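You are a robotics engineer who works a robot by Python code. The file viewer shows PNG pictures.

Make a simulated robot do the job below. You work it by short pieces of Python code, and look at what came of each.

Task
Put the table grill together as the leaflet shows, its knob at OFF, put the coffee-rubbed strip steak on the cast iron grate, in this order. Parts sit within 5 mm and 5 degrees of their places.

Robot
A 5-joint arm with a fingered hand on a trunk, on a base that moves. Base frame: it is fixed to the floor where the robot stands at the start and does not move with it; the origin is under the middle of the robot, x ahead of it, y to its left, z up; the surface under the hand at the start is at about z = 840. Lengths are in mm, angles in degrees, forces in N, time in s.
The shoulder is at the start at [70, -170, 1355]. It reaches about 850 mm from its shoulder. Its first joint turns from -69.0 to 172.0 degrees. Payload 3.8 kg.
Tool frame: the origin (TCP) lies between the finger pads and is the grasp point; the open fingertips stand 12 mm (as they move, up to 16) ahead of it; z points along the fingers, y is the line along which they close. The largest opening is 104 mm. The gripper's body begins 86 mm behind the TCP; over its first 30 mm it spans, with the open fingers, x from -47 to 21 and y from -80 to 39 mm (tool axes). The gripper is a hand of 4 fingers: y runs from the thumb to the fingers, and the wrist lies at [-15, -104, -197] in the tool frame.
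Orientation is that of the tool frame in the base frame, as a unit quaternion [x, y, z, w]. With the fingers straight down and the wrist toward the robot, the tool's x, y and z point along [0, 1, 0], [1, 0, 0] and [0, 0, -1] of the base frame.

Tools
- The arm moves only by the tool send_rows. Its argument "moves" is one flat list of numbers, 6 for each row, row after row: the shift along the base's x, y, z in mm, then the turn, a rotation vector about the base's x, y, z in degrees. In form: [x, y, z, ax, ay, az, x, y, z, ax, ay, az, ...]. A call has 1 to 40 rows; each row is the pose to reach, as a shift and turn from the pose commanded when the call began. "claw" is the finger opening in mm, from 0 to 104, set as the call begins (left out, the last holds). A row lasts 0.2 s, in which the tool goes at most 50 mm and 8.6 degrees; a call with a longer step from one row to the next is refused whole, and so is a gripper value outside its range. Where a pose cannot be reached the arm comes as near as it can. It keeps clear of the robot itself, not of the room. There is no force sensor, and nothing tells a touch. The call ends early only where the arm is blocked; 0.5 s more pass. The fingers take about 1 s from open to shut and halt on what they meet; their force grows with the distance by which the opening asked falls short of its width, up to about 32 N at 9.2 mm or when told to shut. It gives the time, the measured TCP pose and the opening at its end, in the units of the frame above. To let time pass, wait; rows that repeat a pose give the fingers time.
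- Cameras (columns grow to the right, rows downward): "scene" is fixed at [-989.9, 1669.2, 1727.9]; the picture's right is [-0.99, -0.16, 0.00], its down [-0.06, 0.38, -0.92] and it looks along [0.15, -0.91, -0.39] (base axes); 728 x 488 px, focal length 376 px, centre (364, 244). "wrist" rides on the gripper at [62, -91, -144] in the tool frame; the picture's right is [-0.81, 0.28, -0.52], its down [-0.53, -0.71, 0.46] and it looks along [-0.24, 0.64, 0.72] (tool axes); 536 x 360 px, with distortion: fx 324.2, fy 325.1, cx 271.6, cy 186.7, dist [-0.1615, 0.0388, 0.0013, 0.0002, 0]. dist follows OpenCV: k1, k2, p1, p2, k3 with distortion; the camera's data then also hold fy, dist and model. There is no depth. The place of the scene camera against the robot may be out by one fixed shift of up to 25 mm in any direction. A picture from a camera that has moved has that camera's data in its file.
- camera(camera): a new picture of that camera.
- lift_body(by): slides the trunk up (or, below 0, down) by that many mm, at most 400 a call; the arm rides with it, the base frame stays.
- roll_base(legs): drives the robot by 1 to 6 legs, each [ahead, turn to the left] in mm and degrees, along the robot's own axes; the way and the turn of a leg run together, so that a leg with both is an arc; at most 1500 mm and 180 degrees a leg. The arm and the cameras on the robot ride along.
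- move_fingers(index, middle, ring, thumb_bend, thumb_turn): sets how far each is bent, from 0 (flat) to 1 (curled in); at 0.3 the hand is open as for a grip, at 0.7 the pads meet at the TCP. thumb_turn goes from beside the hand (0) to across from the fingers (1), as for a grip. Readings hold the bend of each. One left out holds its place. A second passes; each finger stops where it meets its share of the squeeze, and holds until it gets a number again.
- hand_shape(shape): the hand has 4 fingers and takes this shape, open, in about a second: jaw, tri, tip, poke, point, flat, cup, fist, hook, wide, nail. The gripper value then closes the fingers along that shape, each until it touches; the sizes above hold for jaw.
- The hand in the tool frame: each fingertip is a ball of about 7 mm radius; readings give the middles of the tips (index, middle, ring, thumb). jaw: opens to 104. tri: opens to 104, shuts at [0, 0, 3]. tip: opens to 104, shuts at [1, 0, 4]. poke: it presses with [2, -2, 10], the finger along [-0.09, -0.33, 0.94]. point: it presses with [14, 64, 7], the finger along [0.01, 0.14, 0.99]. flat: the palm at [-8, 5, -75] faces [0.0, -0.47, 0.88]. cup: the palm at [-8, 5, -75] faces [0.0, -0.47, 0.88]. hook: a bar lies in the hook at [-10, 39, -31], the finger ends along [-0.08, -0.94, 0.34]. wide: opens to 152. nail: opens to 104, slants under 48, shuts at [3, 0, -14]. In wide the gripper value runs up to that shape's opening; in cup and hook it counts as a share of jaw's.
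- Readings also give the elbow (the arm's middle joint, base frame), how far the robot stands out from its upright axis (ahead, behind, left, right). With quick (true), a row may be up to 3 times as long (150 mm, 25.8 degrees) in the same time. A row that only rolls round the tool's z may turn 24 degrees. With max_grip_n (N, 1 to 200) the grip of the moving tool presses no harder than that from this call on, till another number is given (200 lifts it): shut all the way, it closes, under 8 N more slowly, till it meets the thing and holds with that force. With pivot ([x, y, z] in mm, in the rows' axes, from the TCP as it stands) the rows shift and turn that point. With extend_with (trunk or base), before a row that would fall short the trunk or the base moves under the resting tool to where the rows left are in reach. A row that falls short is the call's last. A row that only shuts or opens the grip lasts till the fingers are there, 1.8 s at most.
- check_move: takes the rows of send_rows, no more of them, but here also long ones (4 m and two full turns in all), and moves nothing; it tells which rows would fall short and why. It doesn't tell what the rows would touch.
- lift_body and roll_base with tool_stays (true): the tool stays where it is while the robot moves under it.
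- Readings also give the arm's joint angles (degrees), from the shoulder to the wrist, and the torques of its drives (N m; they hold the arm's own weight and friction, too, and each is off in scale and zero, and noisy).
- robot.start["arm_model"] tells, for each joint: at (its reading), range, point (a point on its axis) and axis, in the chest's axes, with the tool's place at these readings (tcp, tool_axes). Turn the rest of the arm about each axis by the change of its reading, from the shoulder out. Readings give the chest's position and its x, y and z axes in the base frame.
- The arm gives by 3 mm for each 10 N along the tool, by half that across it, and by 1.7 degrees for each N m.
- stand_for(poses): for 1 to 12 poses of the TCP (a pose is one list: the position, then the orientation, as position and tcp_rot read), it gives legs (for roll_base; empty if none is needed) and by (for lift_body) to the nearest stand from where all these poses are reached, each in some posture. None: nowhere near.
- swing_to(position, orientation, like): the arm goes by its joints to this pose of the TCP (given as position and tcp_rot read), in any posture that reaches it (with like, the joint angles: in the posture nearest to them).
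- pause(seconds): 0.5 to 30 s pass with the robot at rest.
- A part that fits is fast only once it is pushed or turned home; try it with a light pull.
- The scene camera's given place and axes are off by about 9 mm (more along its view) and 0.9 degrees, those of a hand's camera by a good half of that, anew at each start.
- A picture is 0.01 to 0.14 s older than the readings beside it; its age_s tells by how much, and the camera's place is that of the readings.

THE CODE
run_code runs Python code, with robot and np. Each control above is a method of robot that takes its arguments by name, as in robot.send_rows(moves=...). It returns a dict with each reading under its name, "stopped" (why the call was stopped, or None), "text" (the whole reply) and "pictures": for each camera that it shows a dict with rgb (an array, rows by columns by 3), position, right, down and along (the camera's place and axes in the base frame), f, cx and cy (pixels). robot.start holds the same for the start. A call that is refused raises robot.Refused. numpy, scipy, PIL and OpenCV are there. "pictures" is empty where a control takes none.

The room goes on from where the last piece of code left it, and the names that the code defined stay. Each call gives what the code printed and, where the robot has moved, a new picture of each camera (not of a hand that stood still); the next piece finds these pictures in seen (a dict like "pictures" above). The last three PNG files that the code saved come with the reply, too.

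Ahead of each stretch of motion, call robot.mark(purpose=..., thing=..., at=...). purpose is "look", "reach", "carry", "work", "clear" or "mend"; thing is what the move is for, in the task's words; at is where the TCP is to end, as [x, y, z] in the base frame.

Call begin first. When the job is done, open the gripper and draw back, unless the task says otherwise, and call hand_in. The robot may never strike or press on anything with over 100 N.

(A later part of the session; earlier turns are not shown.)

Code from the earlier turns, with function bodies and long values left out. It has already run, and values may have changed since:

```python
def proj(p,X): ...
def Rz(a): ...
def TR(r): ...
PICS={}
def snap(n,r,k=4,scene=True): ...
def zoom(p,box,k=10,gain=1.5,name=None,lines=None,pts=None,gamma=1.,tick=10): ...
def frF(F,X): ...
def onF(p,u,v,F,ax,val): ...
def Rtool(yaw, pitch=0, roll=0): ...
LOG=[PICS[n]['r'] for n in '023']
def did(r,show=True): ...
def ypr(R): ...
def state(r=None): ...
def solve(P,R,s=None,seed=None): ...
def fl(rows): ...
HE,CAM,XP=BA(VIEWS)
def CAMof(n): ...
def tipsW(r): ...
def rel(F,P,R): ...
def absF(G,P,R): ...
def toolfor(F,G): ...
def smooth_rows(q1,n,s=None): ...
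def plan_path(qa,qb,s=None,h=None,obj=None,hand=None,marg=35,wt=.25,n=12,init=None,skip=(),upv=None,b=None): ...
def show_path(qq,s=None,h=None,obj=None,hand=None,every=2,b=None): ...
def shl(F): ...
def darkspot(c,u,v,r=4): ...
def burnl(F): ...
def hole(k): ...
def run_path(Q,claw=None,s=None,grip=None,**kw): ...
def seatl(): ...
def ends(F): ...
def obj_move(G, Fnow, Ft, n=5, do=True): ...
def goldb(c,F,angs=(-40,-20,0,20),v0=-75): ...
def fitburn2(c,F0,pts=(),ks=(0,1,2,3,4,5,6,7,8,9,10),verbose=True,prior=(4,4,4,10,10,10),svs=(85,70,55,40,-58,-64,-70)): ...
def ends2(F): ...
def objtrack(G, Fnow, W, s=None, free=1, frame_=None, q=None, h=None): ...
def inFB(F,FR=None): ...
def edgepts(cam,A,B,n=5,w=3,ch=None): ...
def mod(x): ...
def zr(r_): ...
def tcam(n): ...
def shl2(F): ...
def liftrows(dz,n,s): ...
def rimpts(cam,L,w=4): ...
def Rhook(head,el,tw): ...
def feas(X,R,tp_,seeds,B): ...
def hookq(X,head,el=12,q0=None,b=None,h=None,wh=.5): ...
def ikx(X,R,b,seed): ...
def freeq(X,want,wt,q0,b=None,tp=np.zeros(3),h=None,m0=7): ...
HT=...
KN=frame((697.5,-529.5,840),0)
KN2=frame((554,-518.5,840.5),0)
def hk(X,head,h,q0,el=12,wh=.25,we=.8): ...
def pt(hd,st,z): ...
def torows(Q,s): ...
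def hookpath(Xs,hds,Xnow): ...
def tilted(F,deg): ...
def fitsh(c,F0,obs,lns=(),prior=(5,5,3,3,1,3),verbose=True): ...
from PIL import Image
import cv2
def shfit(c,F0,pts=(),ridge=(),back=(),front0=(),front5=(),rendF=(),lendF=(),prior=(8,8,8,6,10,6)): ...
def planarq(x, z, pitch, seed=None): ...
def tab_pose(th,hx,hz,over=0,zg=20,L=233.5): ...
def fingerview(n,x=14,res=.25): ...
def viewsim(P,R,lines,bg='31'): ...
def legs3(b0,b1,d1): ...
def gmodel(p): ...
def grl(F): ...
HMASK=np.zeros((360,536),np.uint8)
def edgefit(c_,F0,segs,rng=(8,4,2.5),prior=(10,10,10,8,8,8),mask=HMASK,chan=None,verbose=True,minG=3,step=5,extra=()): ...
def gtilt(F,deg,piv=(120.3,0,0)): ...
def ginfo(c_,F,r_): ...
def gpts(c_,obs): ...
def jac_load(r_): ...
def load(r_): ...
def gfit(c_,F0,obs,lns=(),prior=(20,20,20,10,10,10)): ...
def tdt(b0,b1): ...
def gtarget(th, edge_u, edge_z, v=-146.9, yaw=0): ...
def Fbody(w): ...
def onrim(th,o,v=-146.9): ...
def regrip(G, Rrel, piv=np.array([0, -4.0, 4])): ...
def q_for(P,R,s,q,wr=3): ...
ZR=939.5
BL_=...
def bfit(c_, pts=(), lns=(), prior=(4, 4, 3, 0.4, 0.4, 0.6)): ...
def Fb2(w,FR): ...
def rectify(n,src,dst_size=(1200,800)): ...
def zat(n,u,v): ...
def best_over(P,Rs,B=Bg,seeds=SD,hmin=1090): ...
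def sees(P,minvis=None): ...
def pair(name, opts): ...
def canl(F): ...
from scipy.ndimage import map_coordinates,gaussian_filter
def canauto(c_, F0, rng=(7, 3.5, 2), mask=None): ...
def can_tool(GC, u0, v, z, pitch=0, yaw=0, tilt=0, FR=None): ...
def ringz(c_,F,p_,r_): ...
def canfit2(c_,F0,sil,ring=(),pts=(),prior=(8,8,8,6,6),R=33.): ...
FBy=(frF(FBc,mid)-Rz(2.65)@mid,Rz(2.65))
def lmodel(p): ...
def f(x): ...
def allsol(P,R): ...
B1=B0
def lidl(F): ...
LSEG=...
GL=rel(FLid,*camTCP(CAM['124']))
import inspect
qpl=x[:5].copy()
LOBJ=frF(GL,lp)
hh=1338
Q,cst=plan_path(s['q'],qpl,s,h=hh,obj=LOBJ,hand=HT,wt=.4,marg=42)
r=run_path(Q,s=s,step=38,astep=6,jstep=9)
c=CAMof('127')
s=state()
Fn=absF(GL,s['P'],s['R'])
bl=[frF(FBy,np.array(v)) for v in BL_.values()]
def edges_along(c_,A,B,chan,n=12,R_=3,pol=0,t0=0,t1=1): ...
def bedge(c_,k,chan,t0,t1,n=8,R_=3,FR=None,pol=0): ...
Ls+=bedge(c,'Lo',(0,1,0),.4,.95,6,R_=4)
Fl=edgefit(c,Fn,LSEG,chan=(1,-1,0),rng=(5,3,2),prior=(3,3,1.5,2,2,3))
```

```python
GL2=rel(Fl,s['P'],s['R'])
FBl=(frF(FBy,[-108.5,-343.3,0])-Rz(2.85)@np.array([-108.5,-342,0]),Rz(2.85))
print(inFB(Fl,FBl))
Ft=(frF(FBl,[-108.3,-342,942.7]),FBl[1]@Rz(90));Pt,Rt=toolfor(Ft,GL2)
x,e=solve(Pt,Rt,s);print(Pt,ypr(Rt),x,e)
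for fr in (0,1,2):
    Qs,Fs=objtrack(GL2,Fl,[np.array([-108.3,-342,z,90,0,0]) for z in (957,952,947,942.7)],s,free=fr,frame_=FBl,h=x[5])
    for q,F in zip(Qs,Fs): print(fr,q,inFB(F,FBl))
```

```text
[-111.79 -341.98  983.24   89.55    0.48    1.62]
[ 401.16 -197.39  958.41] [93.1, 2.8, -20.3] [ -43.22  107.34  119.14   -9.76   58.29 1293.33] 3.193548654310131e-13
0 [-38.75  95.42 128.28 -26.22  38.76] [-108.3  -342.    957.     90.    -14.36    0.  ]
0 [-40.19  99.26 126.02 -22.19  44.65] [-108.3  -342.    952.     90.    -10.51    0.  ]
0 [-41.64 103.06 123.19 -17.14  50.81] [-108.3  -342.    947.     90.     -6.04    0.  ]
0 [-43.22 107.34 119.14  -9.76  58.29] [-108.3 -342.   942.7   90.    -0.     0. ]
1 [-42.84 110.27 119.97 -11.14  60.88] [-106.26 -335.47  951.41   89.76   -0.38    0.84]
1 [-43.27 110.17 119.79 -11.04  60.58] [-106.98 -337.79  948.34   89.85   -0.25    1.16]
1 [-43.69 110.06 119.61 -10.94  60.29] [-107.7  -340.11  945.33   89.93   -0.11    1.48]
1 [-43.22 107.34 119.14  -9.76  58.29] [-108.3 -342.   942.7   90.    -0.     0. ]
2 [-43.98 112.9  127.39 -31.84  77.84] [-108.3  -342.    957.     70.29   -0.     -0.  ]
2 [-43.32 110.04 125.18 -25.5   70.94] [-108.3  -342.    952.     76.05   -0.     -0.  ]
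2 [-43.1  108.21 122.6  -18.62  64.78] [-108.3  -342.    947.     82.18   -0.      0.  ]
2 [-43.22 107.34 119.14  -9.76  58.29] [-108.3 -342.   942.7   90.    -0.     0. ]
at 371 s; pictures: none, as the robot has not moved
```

```python
qf=x[:5].copy();hf=x[5]
rows=smooth_rows(qf,3,s);print(rows[-1]);print(robot.check_move(moves=fl(rows))['text'].split('\n')[0])
r=did(robot.send_rows(moves=fl(rows)));s=state()
print(inFB(absF(GL2,s['P'],s['R']),FBl))
r=did(robot.lift_body(by=float(hf+10-s['h'])));s=state()
snap('128',r,scene=False);c=CAMof('128')
Fn=absF(GL2,s['P'],s['R']);print(inFB(Fn,FBl));load(r)
Fl=edgefit(c,Fn,LSEG,chan=(1,1,1),rng=(3,2),prior=(2,2,1,1,1,2),minG=1);print(inFB(Fl,FBl))
bl=[frF(FBl,np.array(v)) for v in BL_.values()]
zoom(c,(0,0,400,360),3,1.3,'a.png',lines=lidl(Fn)+bl,tick=50)
```

```text
[ 3.36 -0.29  1.17  1.64 -0.41  0.44]
every row is in reach
None t 372.8 P [402.0, -198.4, 999.9] w 12.4 q [-43.3, 107.4, 119.3, -10.0, 58.1] base [-153.3, -250.8, 42.5] h 1336.0 ypr [93.1, 2.7, -20.6]
[-107.44 -343.08  984.19   89.94   -0.27    0.08]
None t 373.9 P [401.3, -196.4, 968.2] w 12.4 q [-43.2, 107.6, 119.4, -10.2, 58.3] base [-153.3, -250.8, 42.5] h 1301.9 ypr [93.1, 2.7, -20.6]
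[-108.04 -341.04  952.49   89.94   -0.27    0.08]
extra torque [-0.09 -0.65 -0.31  0.01] levers [ 0.37  0.12  0.02 -0.  ]
fit [ 401.56 -197.51  953.95] zxy [92.78 -0.12 -0.06] n 79 med 0.21 p90 0.77
[-107.45 -340.9   953.81   89.93   -0.12   -0.06]
at 374 s; pictures: scene, wrist, a.png
```

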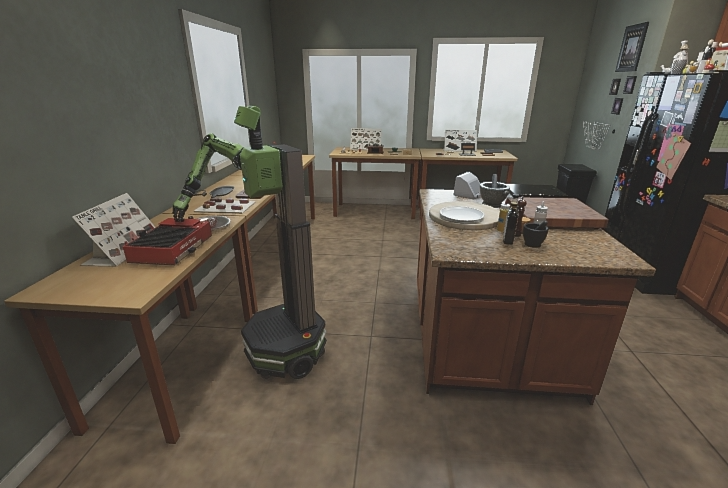

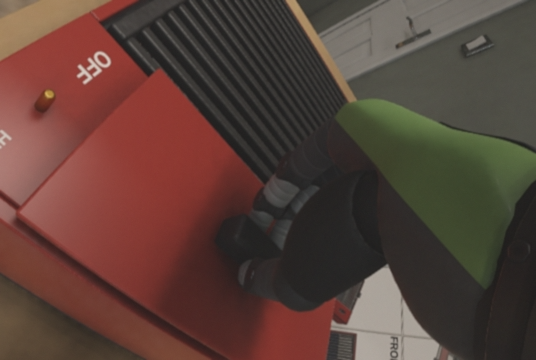

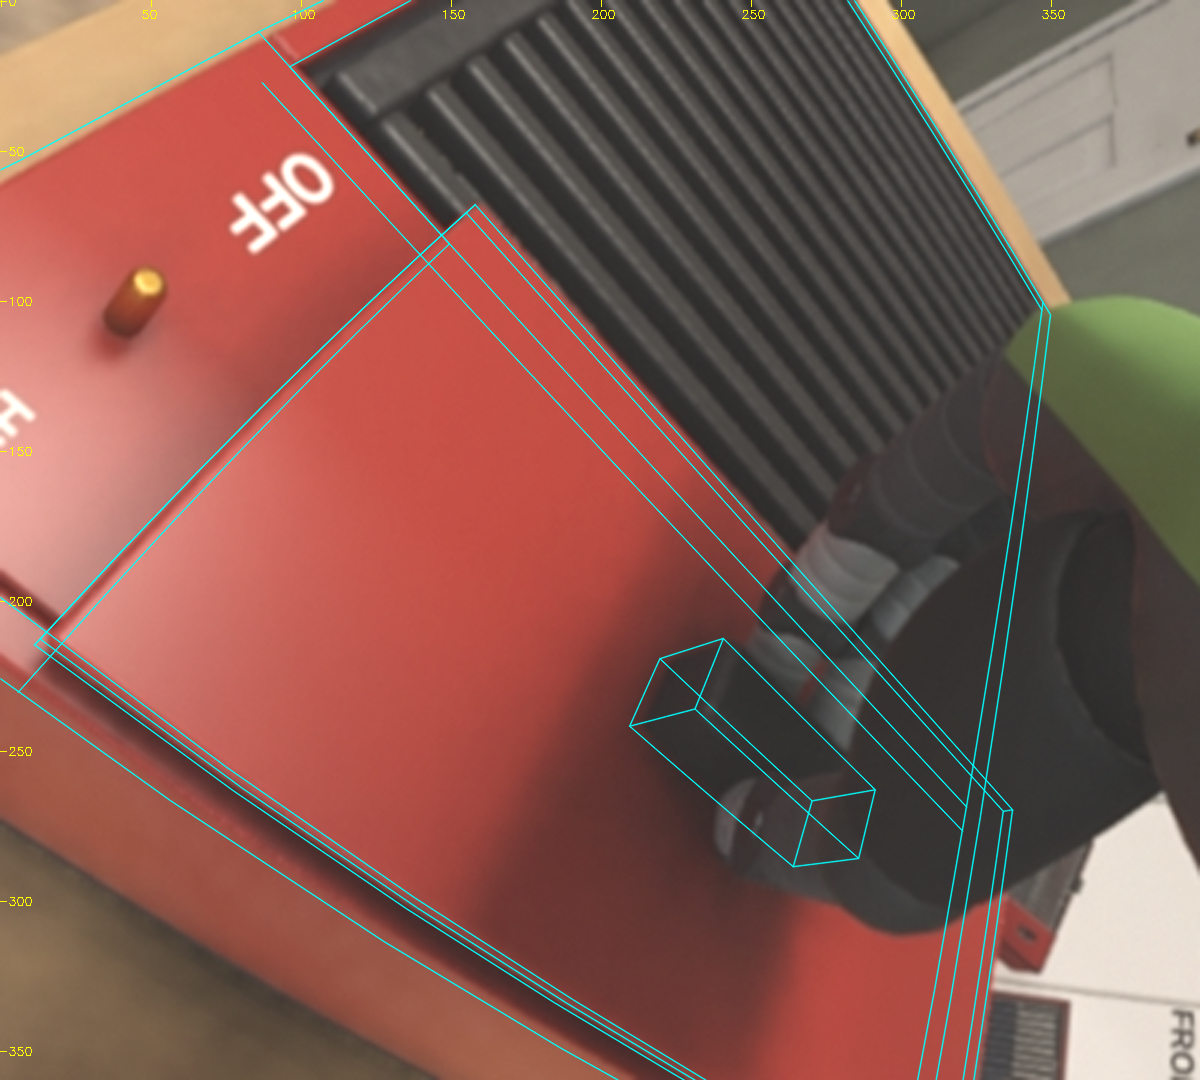

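```python
Ls=[]
Ls+=bedge(c,'Fo',(0,1,0),.73,.87,6,R_=6,FR=FBl)
Ls+=bedge(c,'Fi',(1,0,0),.88,.98,5,R_=5,FR=FBl)
Ls+=bedge(c,'Di',(1,0,0),.02,.14,4,R_=5,FR=FBl)
Ls+=bedge(c,'Ri',(1,0,0),.1,.17,4,R_=7,FR=FBl)
Ls+=bedge(c,'Ro',(0,1,0),.17,.56,8,R_=7,FR=FBl)
Ls+=bedge(c,'Lo',(0,1,0),.4,.95,6,R_=4,FR=FBl)
zoom(c,(0,170,150,320),7,1.5,'a.png',tick=10,gamma=.8)
zoom(c,(0,0,180,150),6,1.3,'b.png',tick=10)
```

```text
Fo [[-258.6, -291.1], [-258.5, -302.2], [-258.5, -313.4], [-258.6, -324.5], [-258.6, -335.6]]
Fi [[-251.4, -259.0], [-251.3, -266.2], [-251.3, -273.4], [-251.3, -280.5]]
Di [[-247.3, -284.7], [-237.5, -284.6], [-227.7, -284.6], [-217.9, -284.6]]
Ri [[-216.3, -389.6]]
Ro [[-201.4, -396.8], [-186.8, -397.1], [-172.3, -395.5], [-157.8, -396.4], [-143.2, -396.5], [-128.7, -396.4], [-114.1, -396.3]]
Lo [[-155.8, 1.7], [-127.1, 1.4], [-98.5, 1.3], [-69.9, 1.1], [-41.3, 0.9], [-12.4, 1.4]]
at 374 s; pictures: a.png, b.png
```

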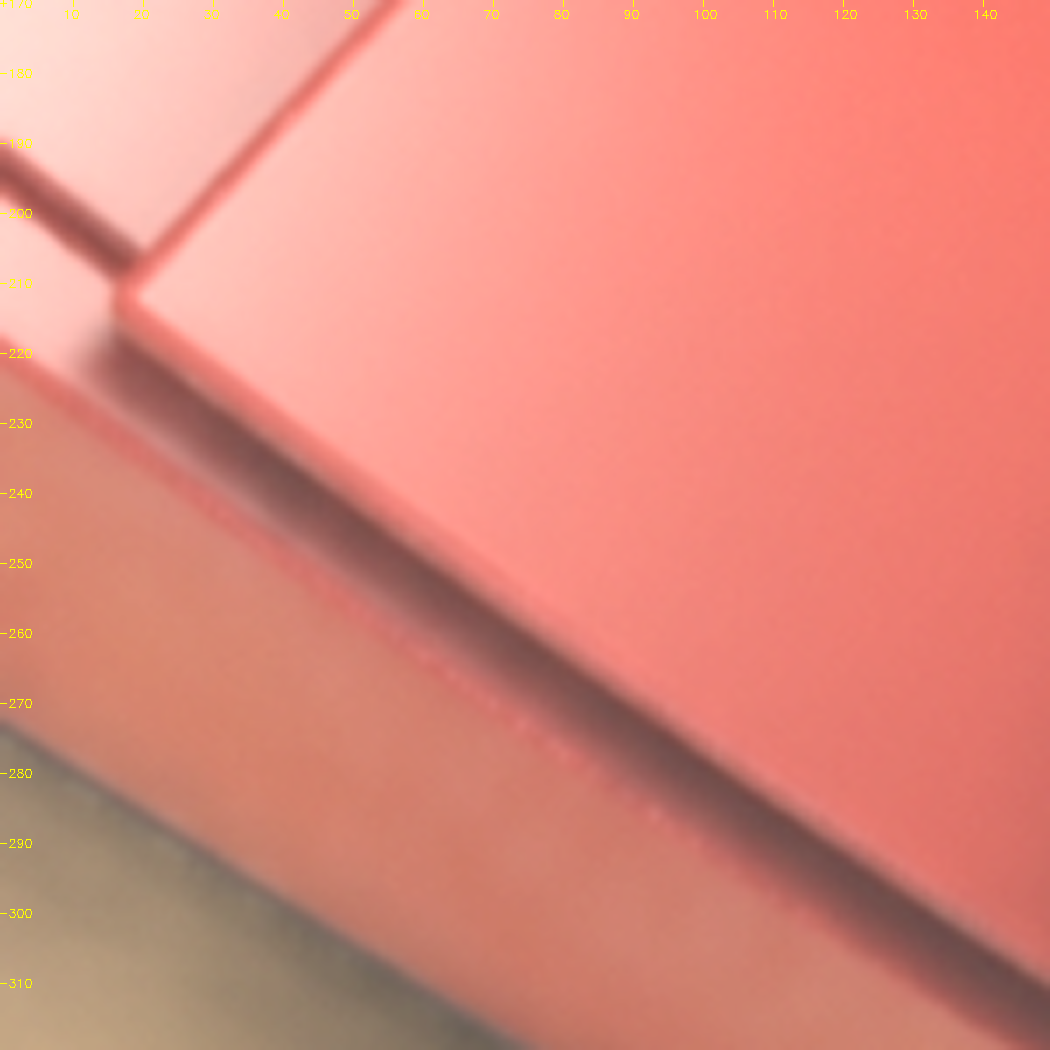

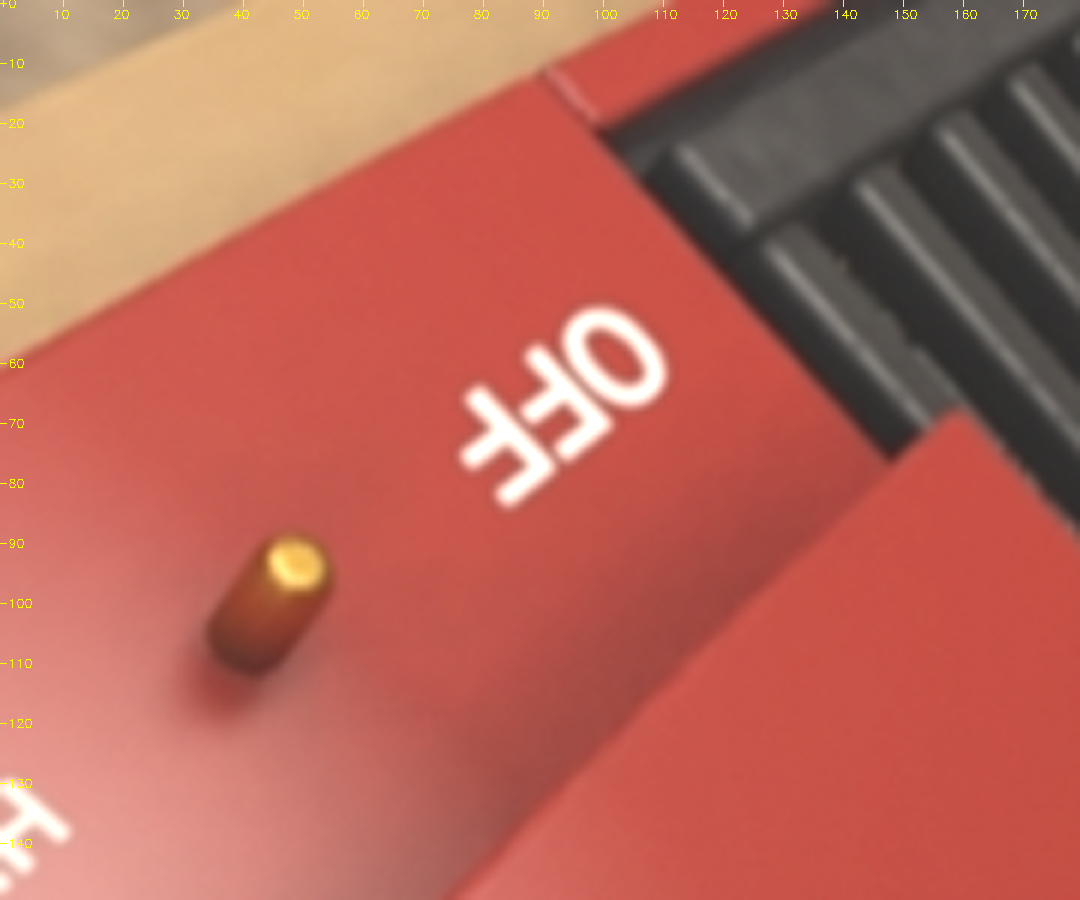

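```python
r=did(robot.lift_body(by=-11.5));s=state()
snap('129',r,scene=False);c=CAMof('129')
Fn=absF(GL2,s['P'],s['R']);print(inFB(Fn,FBl));load(r);print(r['fingertips'])
Ls=[]
Ls+=bedge(c,'Fo',(0,1,0),.73,.87,6,R_=6,FR=FBl)
Ls+=bedge(c,'Di',(1,0,0),.02,.14,4,R_=5,FR=FBl)
Ls+=bedge(c,'Ro',(0,1,0),.17,.56,8,R_=7,FR=FBl)
Ls+=bedge(c,'Lo',(0,1,0),.4,.95,6,R_=4,FR=FBl)
zoom(c,(0,150,150,300),7,1.5,'a.png',tick=10,gamma=.8)
zoom(c,(0,0,400,360),3,1.3,'b.png',tick=50)
```

```text
None t 374.6 P [398.9, -196.7, 959.1] w 12.2 q [-43.1, 107.8, 119.5, -10.3, 58.5] base [-153.3, -250.8, 42.5] h 1290.4 ypr [93.2, 2.8, -20.7]
[-110.42 -341.2   943.39   90.07   -0.39   -0.01]
extra torque [-2.04 -0.53 -0.09  0.34] levers [ 0.37  0.12  0.02 -0.  ]
[[7.7, 12.8, 3.9], [-7.8, 13.1, 4.5], [-24.6, -4.2, -66.1], [-0.2, -15.7, 3.4]]
Fo [[-259.9, -290.6], [-259.9, -301.7], [-259.9, -312.8], [-260.0, -324.0], [-259.9, -335.1], [-259.9, -346.3]]
Di [[-247.2, -284.9], [-237.5, -284.9], [-227.7, -284.8], [-217.8, -284.8]]
Ro [[-201.4, -395.9], [-186.8, -397.4], [-172.3, -397.2], [-157.8, -396.9], [-143.2, -396.9], [-128.7, -396.8], [-114.1, -396.8]]
Lo [[-155.8, 1.4], [-127.2, 0.9], [-98.6, 0.9], [-70.0, 0.5], [-41.4, 0.5], [-12.4, 1.4]]
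at 375 s; pictures: scene, wrist, a.png, b.png
```

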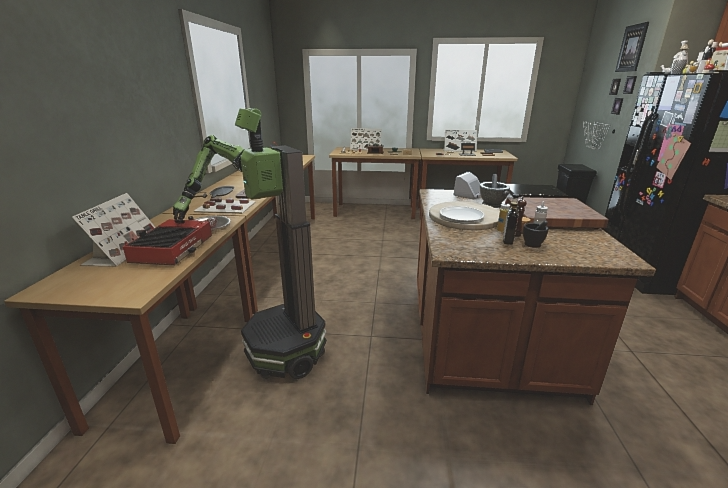

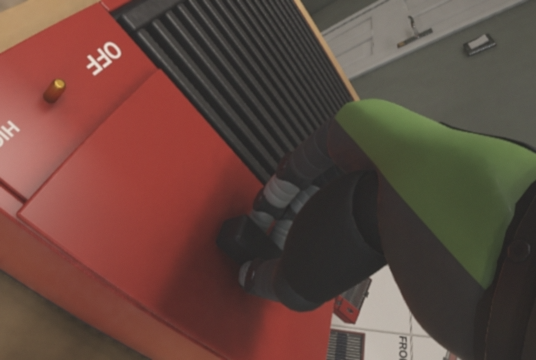

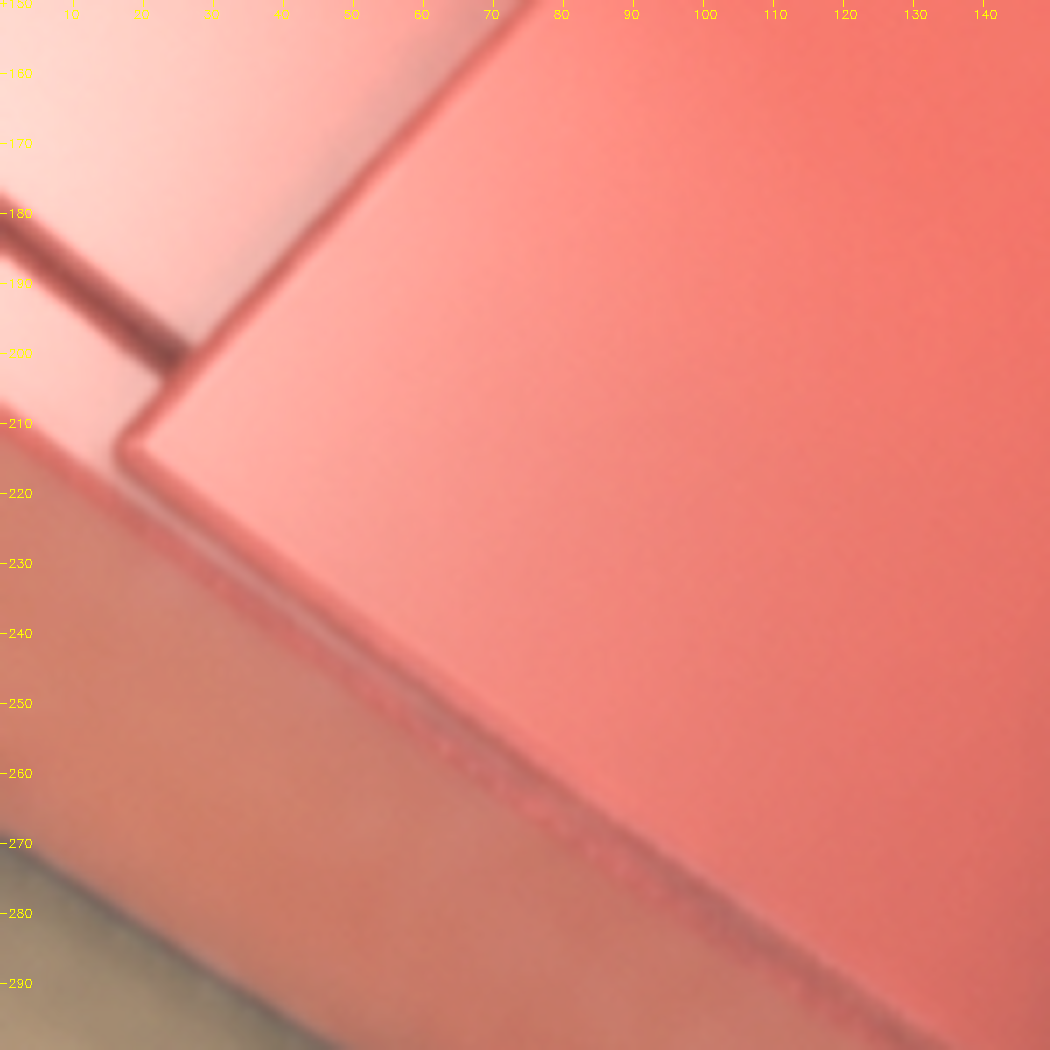

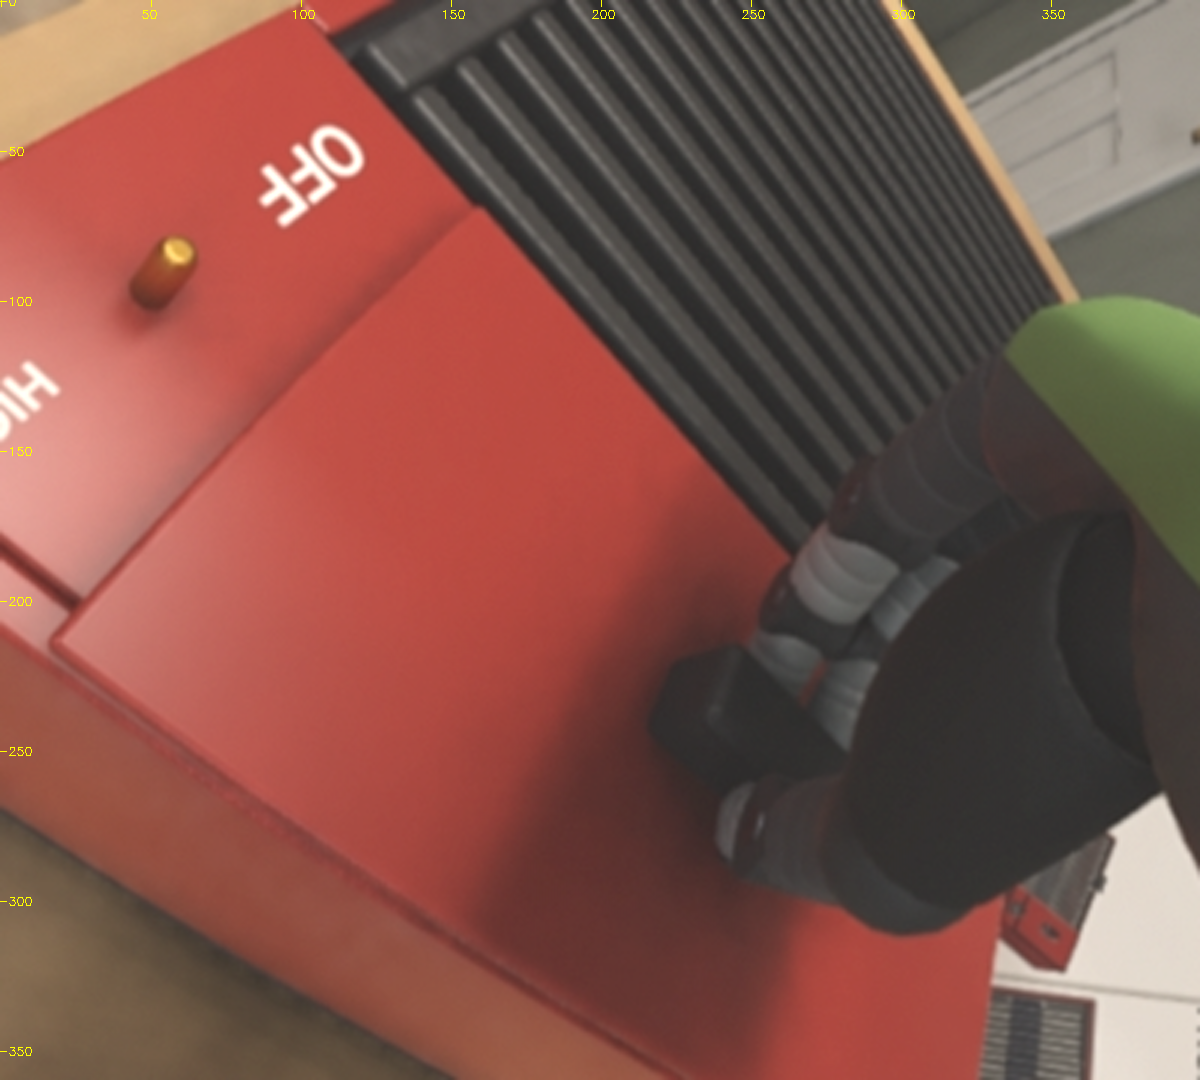

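```python
Fl=edgefit(c,Fn,[LSEG[0],LSEG[1],LSEG[3]],chan=(1,0,0),rng=(5,3,2),prior=(3,3,2,2,2,2),minG=1);print(inFB(Fl,FBl))
zoom(c,(100,270,260,360),7,1.8,'a.png',tick=10,gamma=.9)
zoom(c,(100,270,260,360),7,1.8,'b.png',tick=10,gamma=.9,lines=lidl(Fl)+[frF(FBl,np.array(BL_['Ro'])+[0,1.1,0])])
zoom(c,(0,0,400,360),3,1.3,'c.png',tick=50,lines=lidl(Fl))
for n in('127','128','129'):
    cc=CAM[n];g=cc['rgb'].astype(float)[:,:,0]
    out=[]
    for v in (305,320,340,355):
        pr=cc['rgb'][v,315:345].astype(float);red=pr[:,0]-pr[:,1];i=np.where(red>red[0]*.5)[0];j=np.argmax(red<red[0]*.55);out.append(round(315+j-1+(red[j-1]-red[0]*.55)/(red[j-1]-red[j]),2))
    print(n,out)
```

```text
fit [ 400.01 -199.11  944.89] zxy [93.34  0.26  0.48] n 66 med 0.11 p90 0.3
[-109.08 -342.41  944.76   90.49    0.26    0.48]
127 [np.float64(315.13), np.float64(331.06), np.float64(328.15), np.float64(325.66)]
128 [np.float64(315.04), np.float64(331.51), np.float64(328.34), np.float64(325.88)]
129 [np.float64(315.01), np.float64(330.87), np.float64(328.36), np.float64(326.12)]
at 375 s; pictures: a.png, b.png, c.png
```

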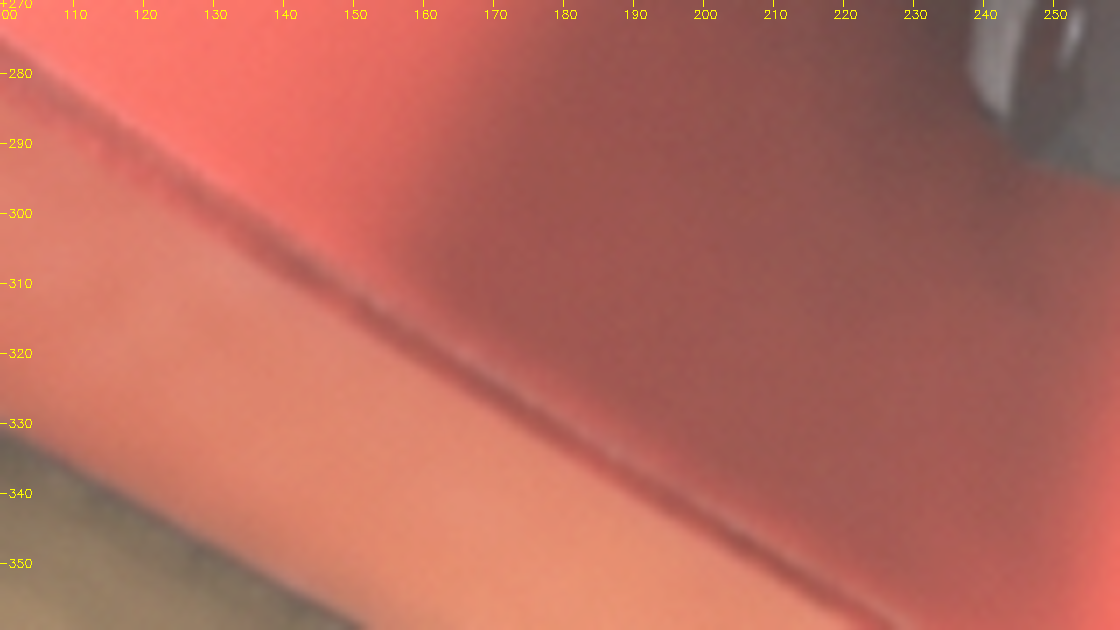

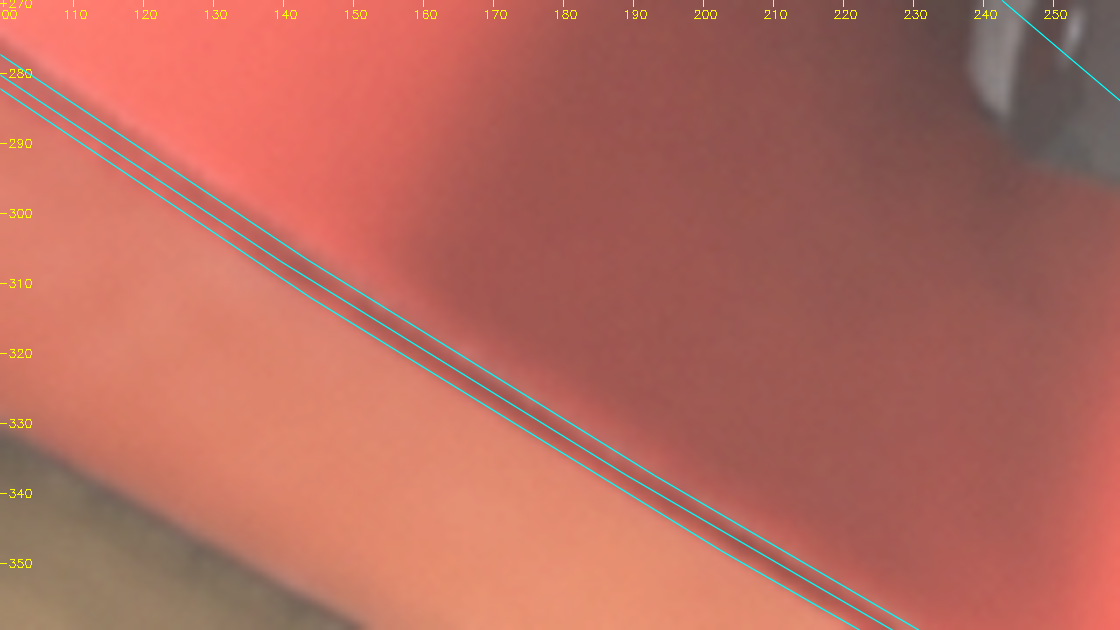

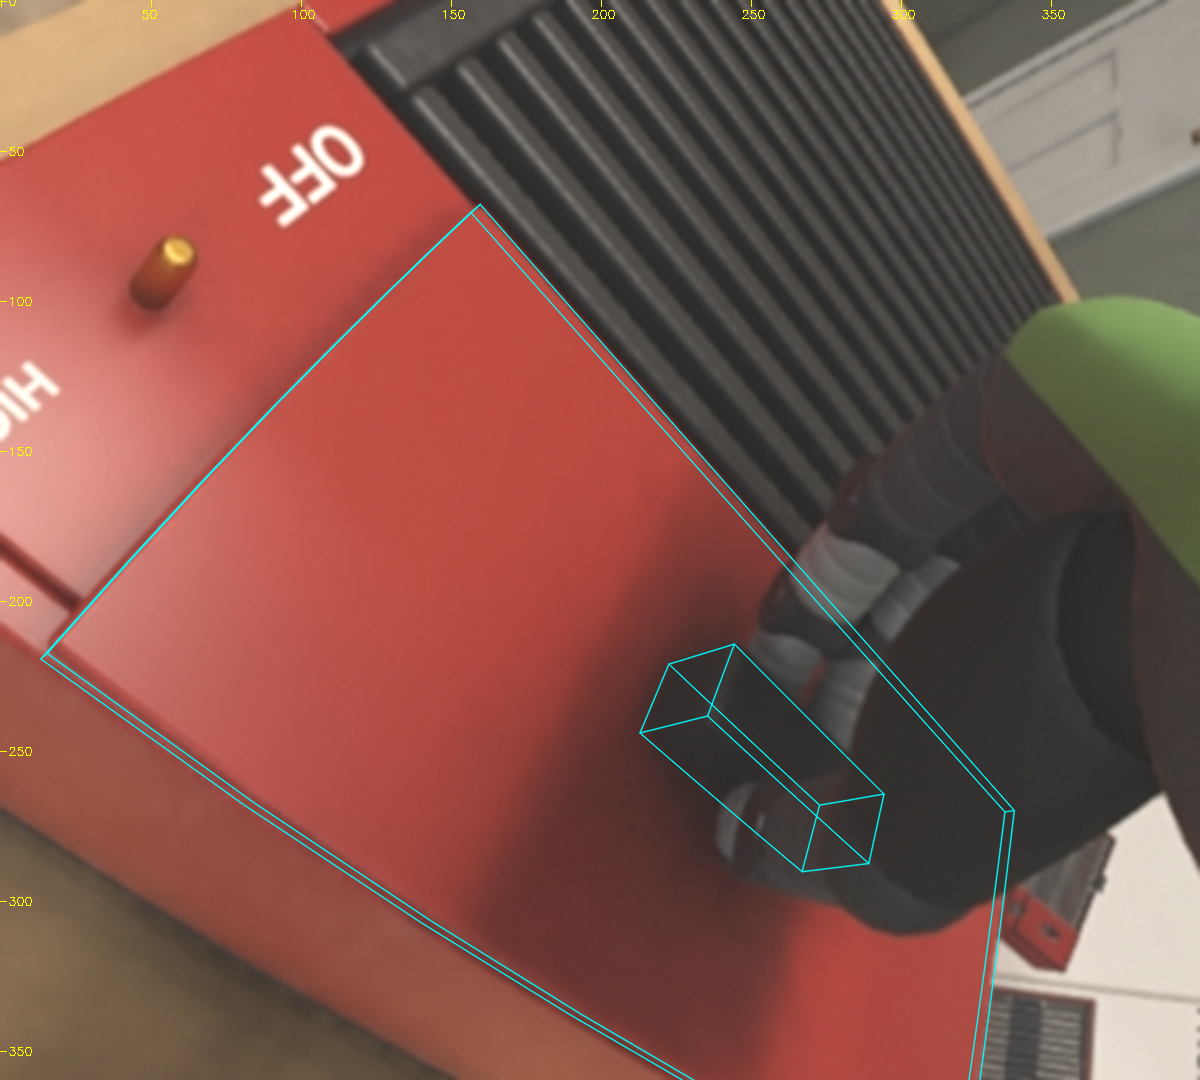

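```python
Xk=np.array([554,-520,852.]);hits=[]
for n,cc in CAM.items():
    d=Xk-cc['position'];ca=d@cc['along']/np.linalg.norm(d)
    if ca<.65: continue
    uv=proj(cc,Xk)[0]
    if 5<uv[0]<531 and 5<uv[1]<355 and not HMASK[int(uv[1]),int(uv[0])]: hits.append((n,uv.round().astype(int).tolist(),int(np.linalg.norm(d))))
print(hits)
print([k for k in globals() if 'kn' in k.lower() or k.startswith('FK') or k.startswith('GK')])
```

```text
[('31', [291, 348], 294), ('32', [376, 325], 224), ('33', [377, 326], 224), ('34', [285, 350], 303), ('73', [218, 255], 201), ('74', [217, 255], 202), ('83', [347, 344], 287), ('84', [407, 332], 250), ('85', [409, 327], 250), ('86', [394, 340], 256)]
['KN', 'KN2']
at 375 s; pictures: none, as the robot has not moved
```

```python
print(KN,KN2);print(list(CAM.keys()))
def tile(ims,name,cols=3):
    h=max(i.shape[0] for i in ims);w=max(i.shape[1] for i in ims);rows=-(-len(ims)//cols);T=np.zeros((rows*h,cols*w,3),np.uint8)
    for k,i in enumerate(ims): T[k//cols*h:k//cols*h+i.shape[0],k%cols*w:k%cols*w+i.shape[1]]=i
    Image.fromarray(T).save(name)
ims=[]
for n in ['32','73','74','83','84','85','86']:
    cc=CAM[n];uv=proj(cc,Xk)[0].astype(int);x0=int(np.clip(uv[0]-50,0,436));y0=int(np.clip(uv[1]-50,0,260))
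    a=zoom(cc,(x0,y0,x0+100,y0+100),4,1.6,None,tick=0,gamma=.8);cv2.putText(a,n,(5,20),0,.7,(255,255,0),2);ims.append(a)
tile(ims,'a.png',4)
ims=[]
for n in [str(i) for i in range(68,92)]:
    if n in PICS:
        a=cv2.resize(PICS[n]['w']['rgb'],None,fx=.6,fy=.6,interpolation=cv2.INTER_AREA).copy();cv2.putText(a,n,(5,20),0,.7,(255,255,0),2);ims.append(a)
tile(ims,'b.png',5)
```

```text
(array([ 697.5, -529.5,  840. ]), array([[1., 0., 0.],
       [0., 1., 0.],
       [0., 0., 1.]])) (array([ 554. , -518.5,  840.5]), array([[1., 0., 0.],
       [0., 1., 0.],
       [0., 0., 1.]]))
['0', '1', '2', '3', '4', '5', '6', '7', '8', '9', '10', '11', '12', '13', '14', '15', '16', '17', '18', '19', '20', '21', '22', '23', '24', '25', '26', '27', '28', '29', '30', '31', '32', '33', '34', '35', '36', '37', '38', '39', '40', '41', '42', '43', '44', '45', '46', '47', '48', '49', '50', '51', '52', '53', '54', '55', '56', '57', '58', '59', '60', '61', '62', '63', '64', '65', '66', '67', '68', '69', '70', '71', '72', '73', '74', '75', '76', '77', '78', '79', '80', '81', '82', '83', '84', '85', '86', '87', '88', '89', '90', '91', '92', '93', '94', '95', '96', '97', '98', '99', '100', '101', '102', '103', '104', '105', '106', '107', '108', '109', '110', '111', '112', '113', '114', '115', '116', '117', '118', '119', '120', '121', '122', '123', '124', '125', '126', '127', '128', '129']
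at 375 s; pictures: a.png, b.png
```

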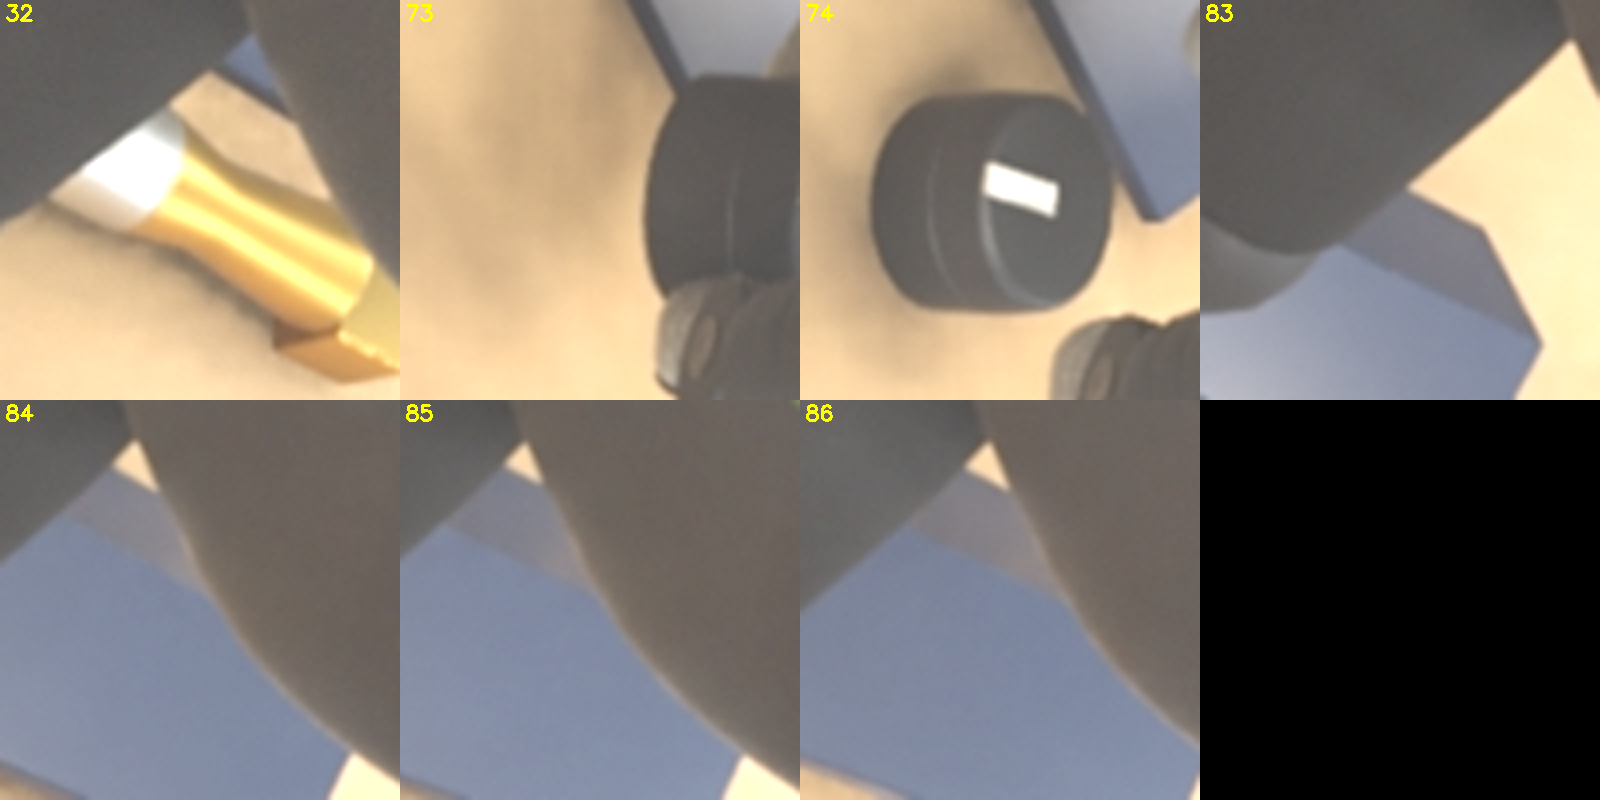

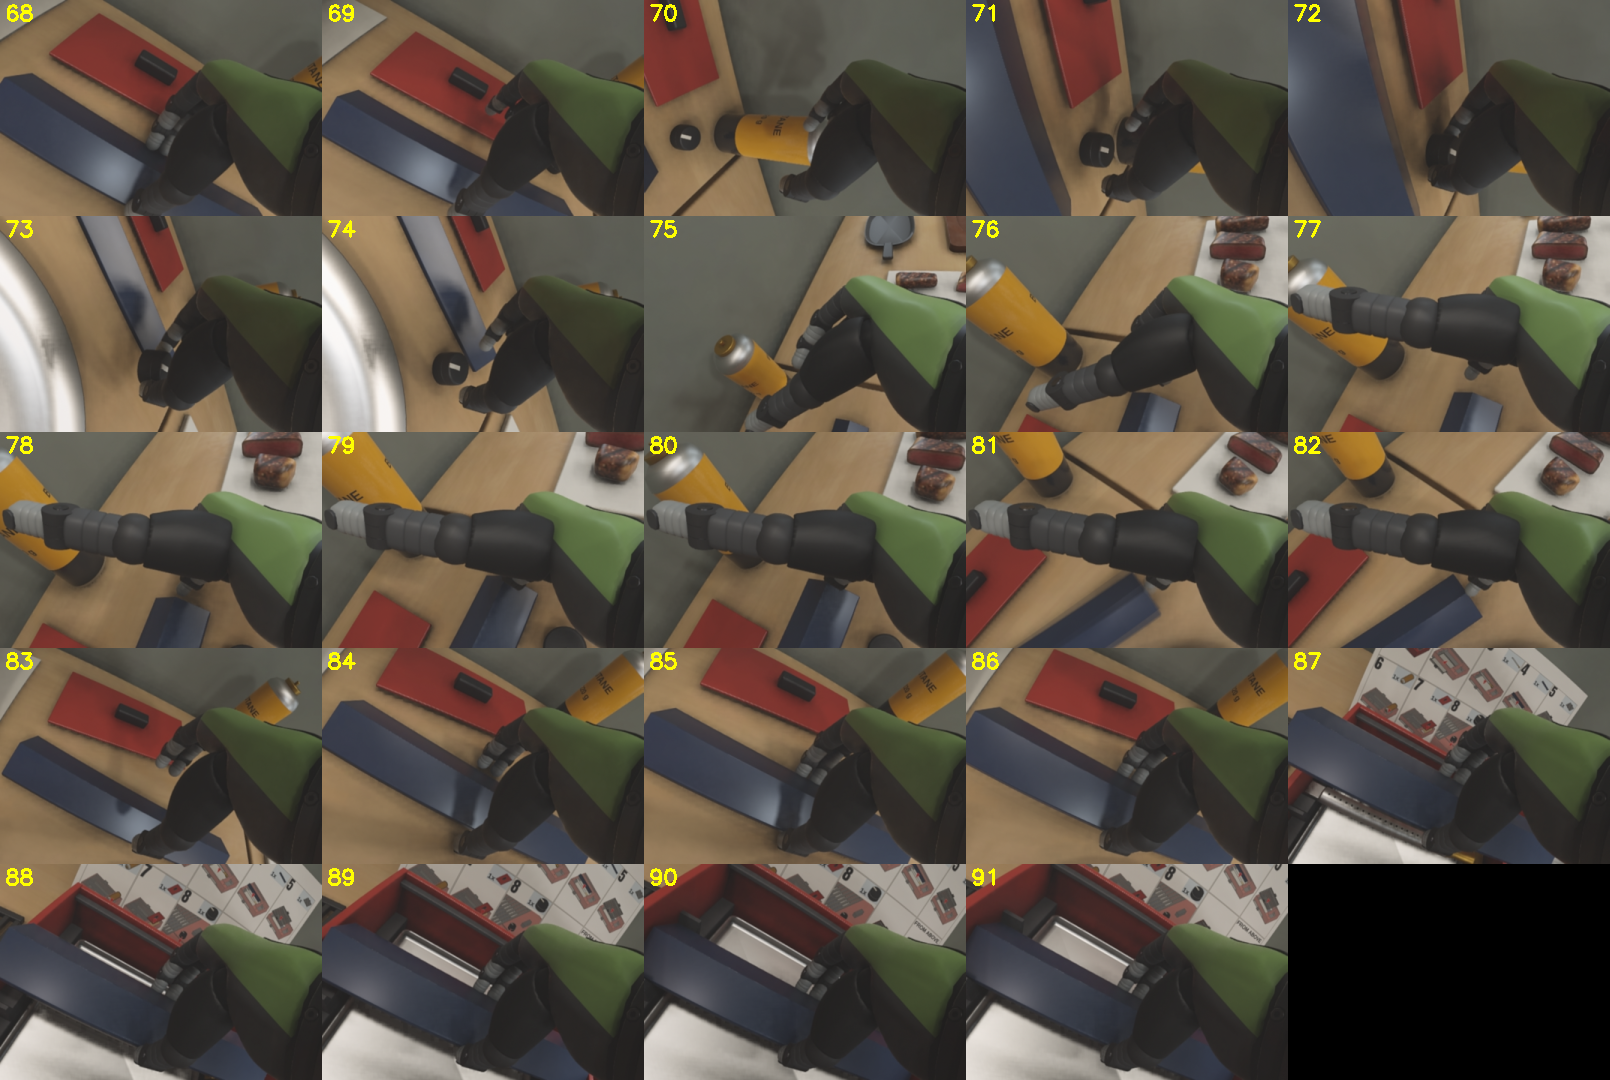

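```python
for n in ['71','72','73','74']:
    r_=PICS[n]['r'];P_,R_=TR(r_);print(n,P_,ypr(R_),r_['width'],r_['shape'],r_['fingertips'],tipsW(r_).round(1).tolist())
ims=[zoom(CAM[n],(170,170,330,330),4,1.6,None,tick=0,gamma=.75) for n in('72','73')]
tile(ims,'a.png',2)
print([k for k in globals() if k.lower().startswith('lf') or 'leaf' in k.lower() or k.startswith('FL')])
import os;print(sorted(os.listdir('.'))[:80])
```

```text
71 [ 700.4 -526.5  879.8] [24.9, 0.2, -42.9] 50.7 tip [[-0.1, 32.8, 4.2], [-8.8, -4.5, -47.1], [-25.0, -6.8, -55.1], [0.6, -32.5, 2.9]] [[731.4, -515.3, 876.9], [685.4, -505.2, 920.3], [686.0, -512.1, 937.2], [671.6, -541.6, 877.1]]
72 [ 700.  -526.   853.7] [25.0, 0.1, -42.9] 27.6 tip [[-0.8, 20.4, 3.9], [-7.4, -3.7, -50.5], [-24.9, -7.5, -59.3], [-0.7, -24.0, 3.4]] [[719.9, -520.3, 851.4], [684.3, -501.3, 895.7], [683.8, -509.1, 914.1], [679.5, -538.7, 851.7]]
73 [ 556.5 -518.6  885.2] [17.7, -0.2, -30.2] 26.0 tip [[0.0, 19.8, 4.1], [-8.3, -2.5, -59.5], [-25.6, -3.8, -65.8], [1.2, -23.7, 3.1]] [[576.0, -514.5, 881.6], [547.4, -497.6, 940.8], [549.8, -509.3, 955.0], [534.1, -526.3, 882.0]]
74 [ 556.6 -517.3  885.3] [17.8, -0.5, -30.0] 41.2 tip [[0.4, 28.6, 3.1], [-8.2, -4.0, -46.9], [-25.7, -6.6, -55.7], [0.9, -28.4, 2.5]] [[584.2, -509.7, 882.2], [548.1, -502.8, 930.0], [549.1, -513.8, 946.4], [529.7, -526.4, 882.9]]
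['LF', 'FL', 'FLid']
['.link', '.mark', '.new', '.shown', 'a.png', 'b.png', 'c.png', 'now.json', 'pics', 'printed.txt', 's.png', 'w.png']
at 375 s; pictures: a.png
```

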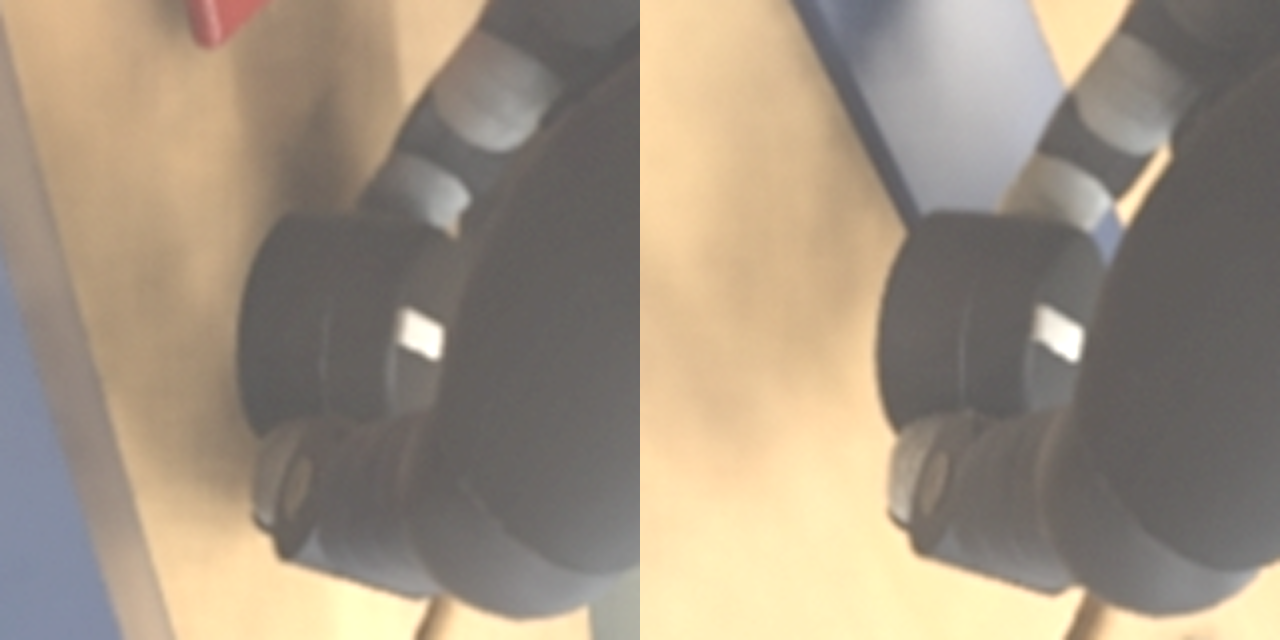

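```python
i73=[i for i,x in enumerate(LOG) if x is PICS['73']['r']][0];i74=[i for i,x in enumerate(LOG) if x is PICS['74']['r']][0]
for x in LOG[i73:i74+1]: print(x['time_s'],x['position'],x['width'])
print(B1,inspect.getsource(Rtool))
Pk=np.array([554,-519,857.]);Ps=frF(FBl,[-234.5,-348.5,957])
print(Ps)
for roll in (-20,-30,-40):
    for yaw in range(-60,141,10):
        a=allsol(Pk,Rtool(yaw,0,roll));b=allsol(Ps,Rtool(yaw-47.5,0,roll))
        if a and b: print(roll,yaw,a,b)
```

```text
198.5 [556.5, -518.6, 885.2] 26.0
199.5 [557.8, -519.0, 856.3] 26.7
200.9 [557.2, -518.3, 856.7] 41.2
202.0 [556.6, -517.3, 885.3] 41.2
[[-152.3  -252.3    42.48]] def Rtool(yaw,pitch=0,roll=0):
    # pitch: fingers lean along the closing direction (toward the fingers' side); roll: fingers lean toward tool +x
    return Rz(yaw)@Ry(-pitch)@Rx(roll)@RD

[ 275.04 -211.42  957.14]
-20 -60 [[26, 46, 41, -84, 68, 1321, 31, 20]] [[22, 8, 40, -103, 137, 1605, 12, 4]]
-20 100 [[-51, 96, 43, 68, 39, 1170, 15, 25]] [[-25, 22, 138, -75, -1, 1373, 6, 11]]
at 375 s; pictures: none, as the robot has not moved
```

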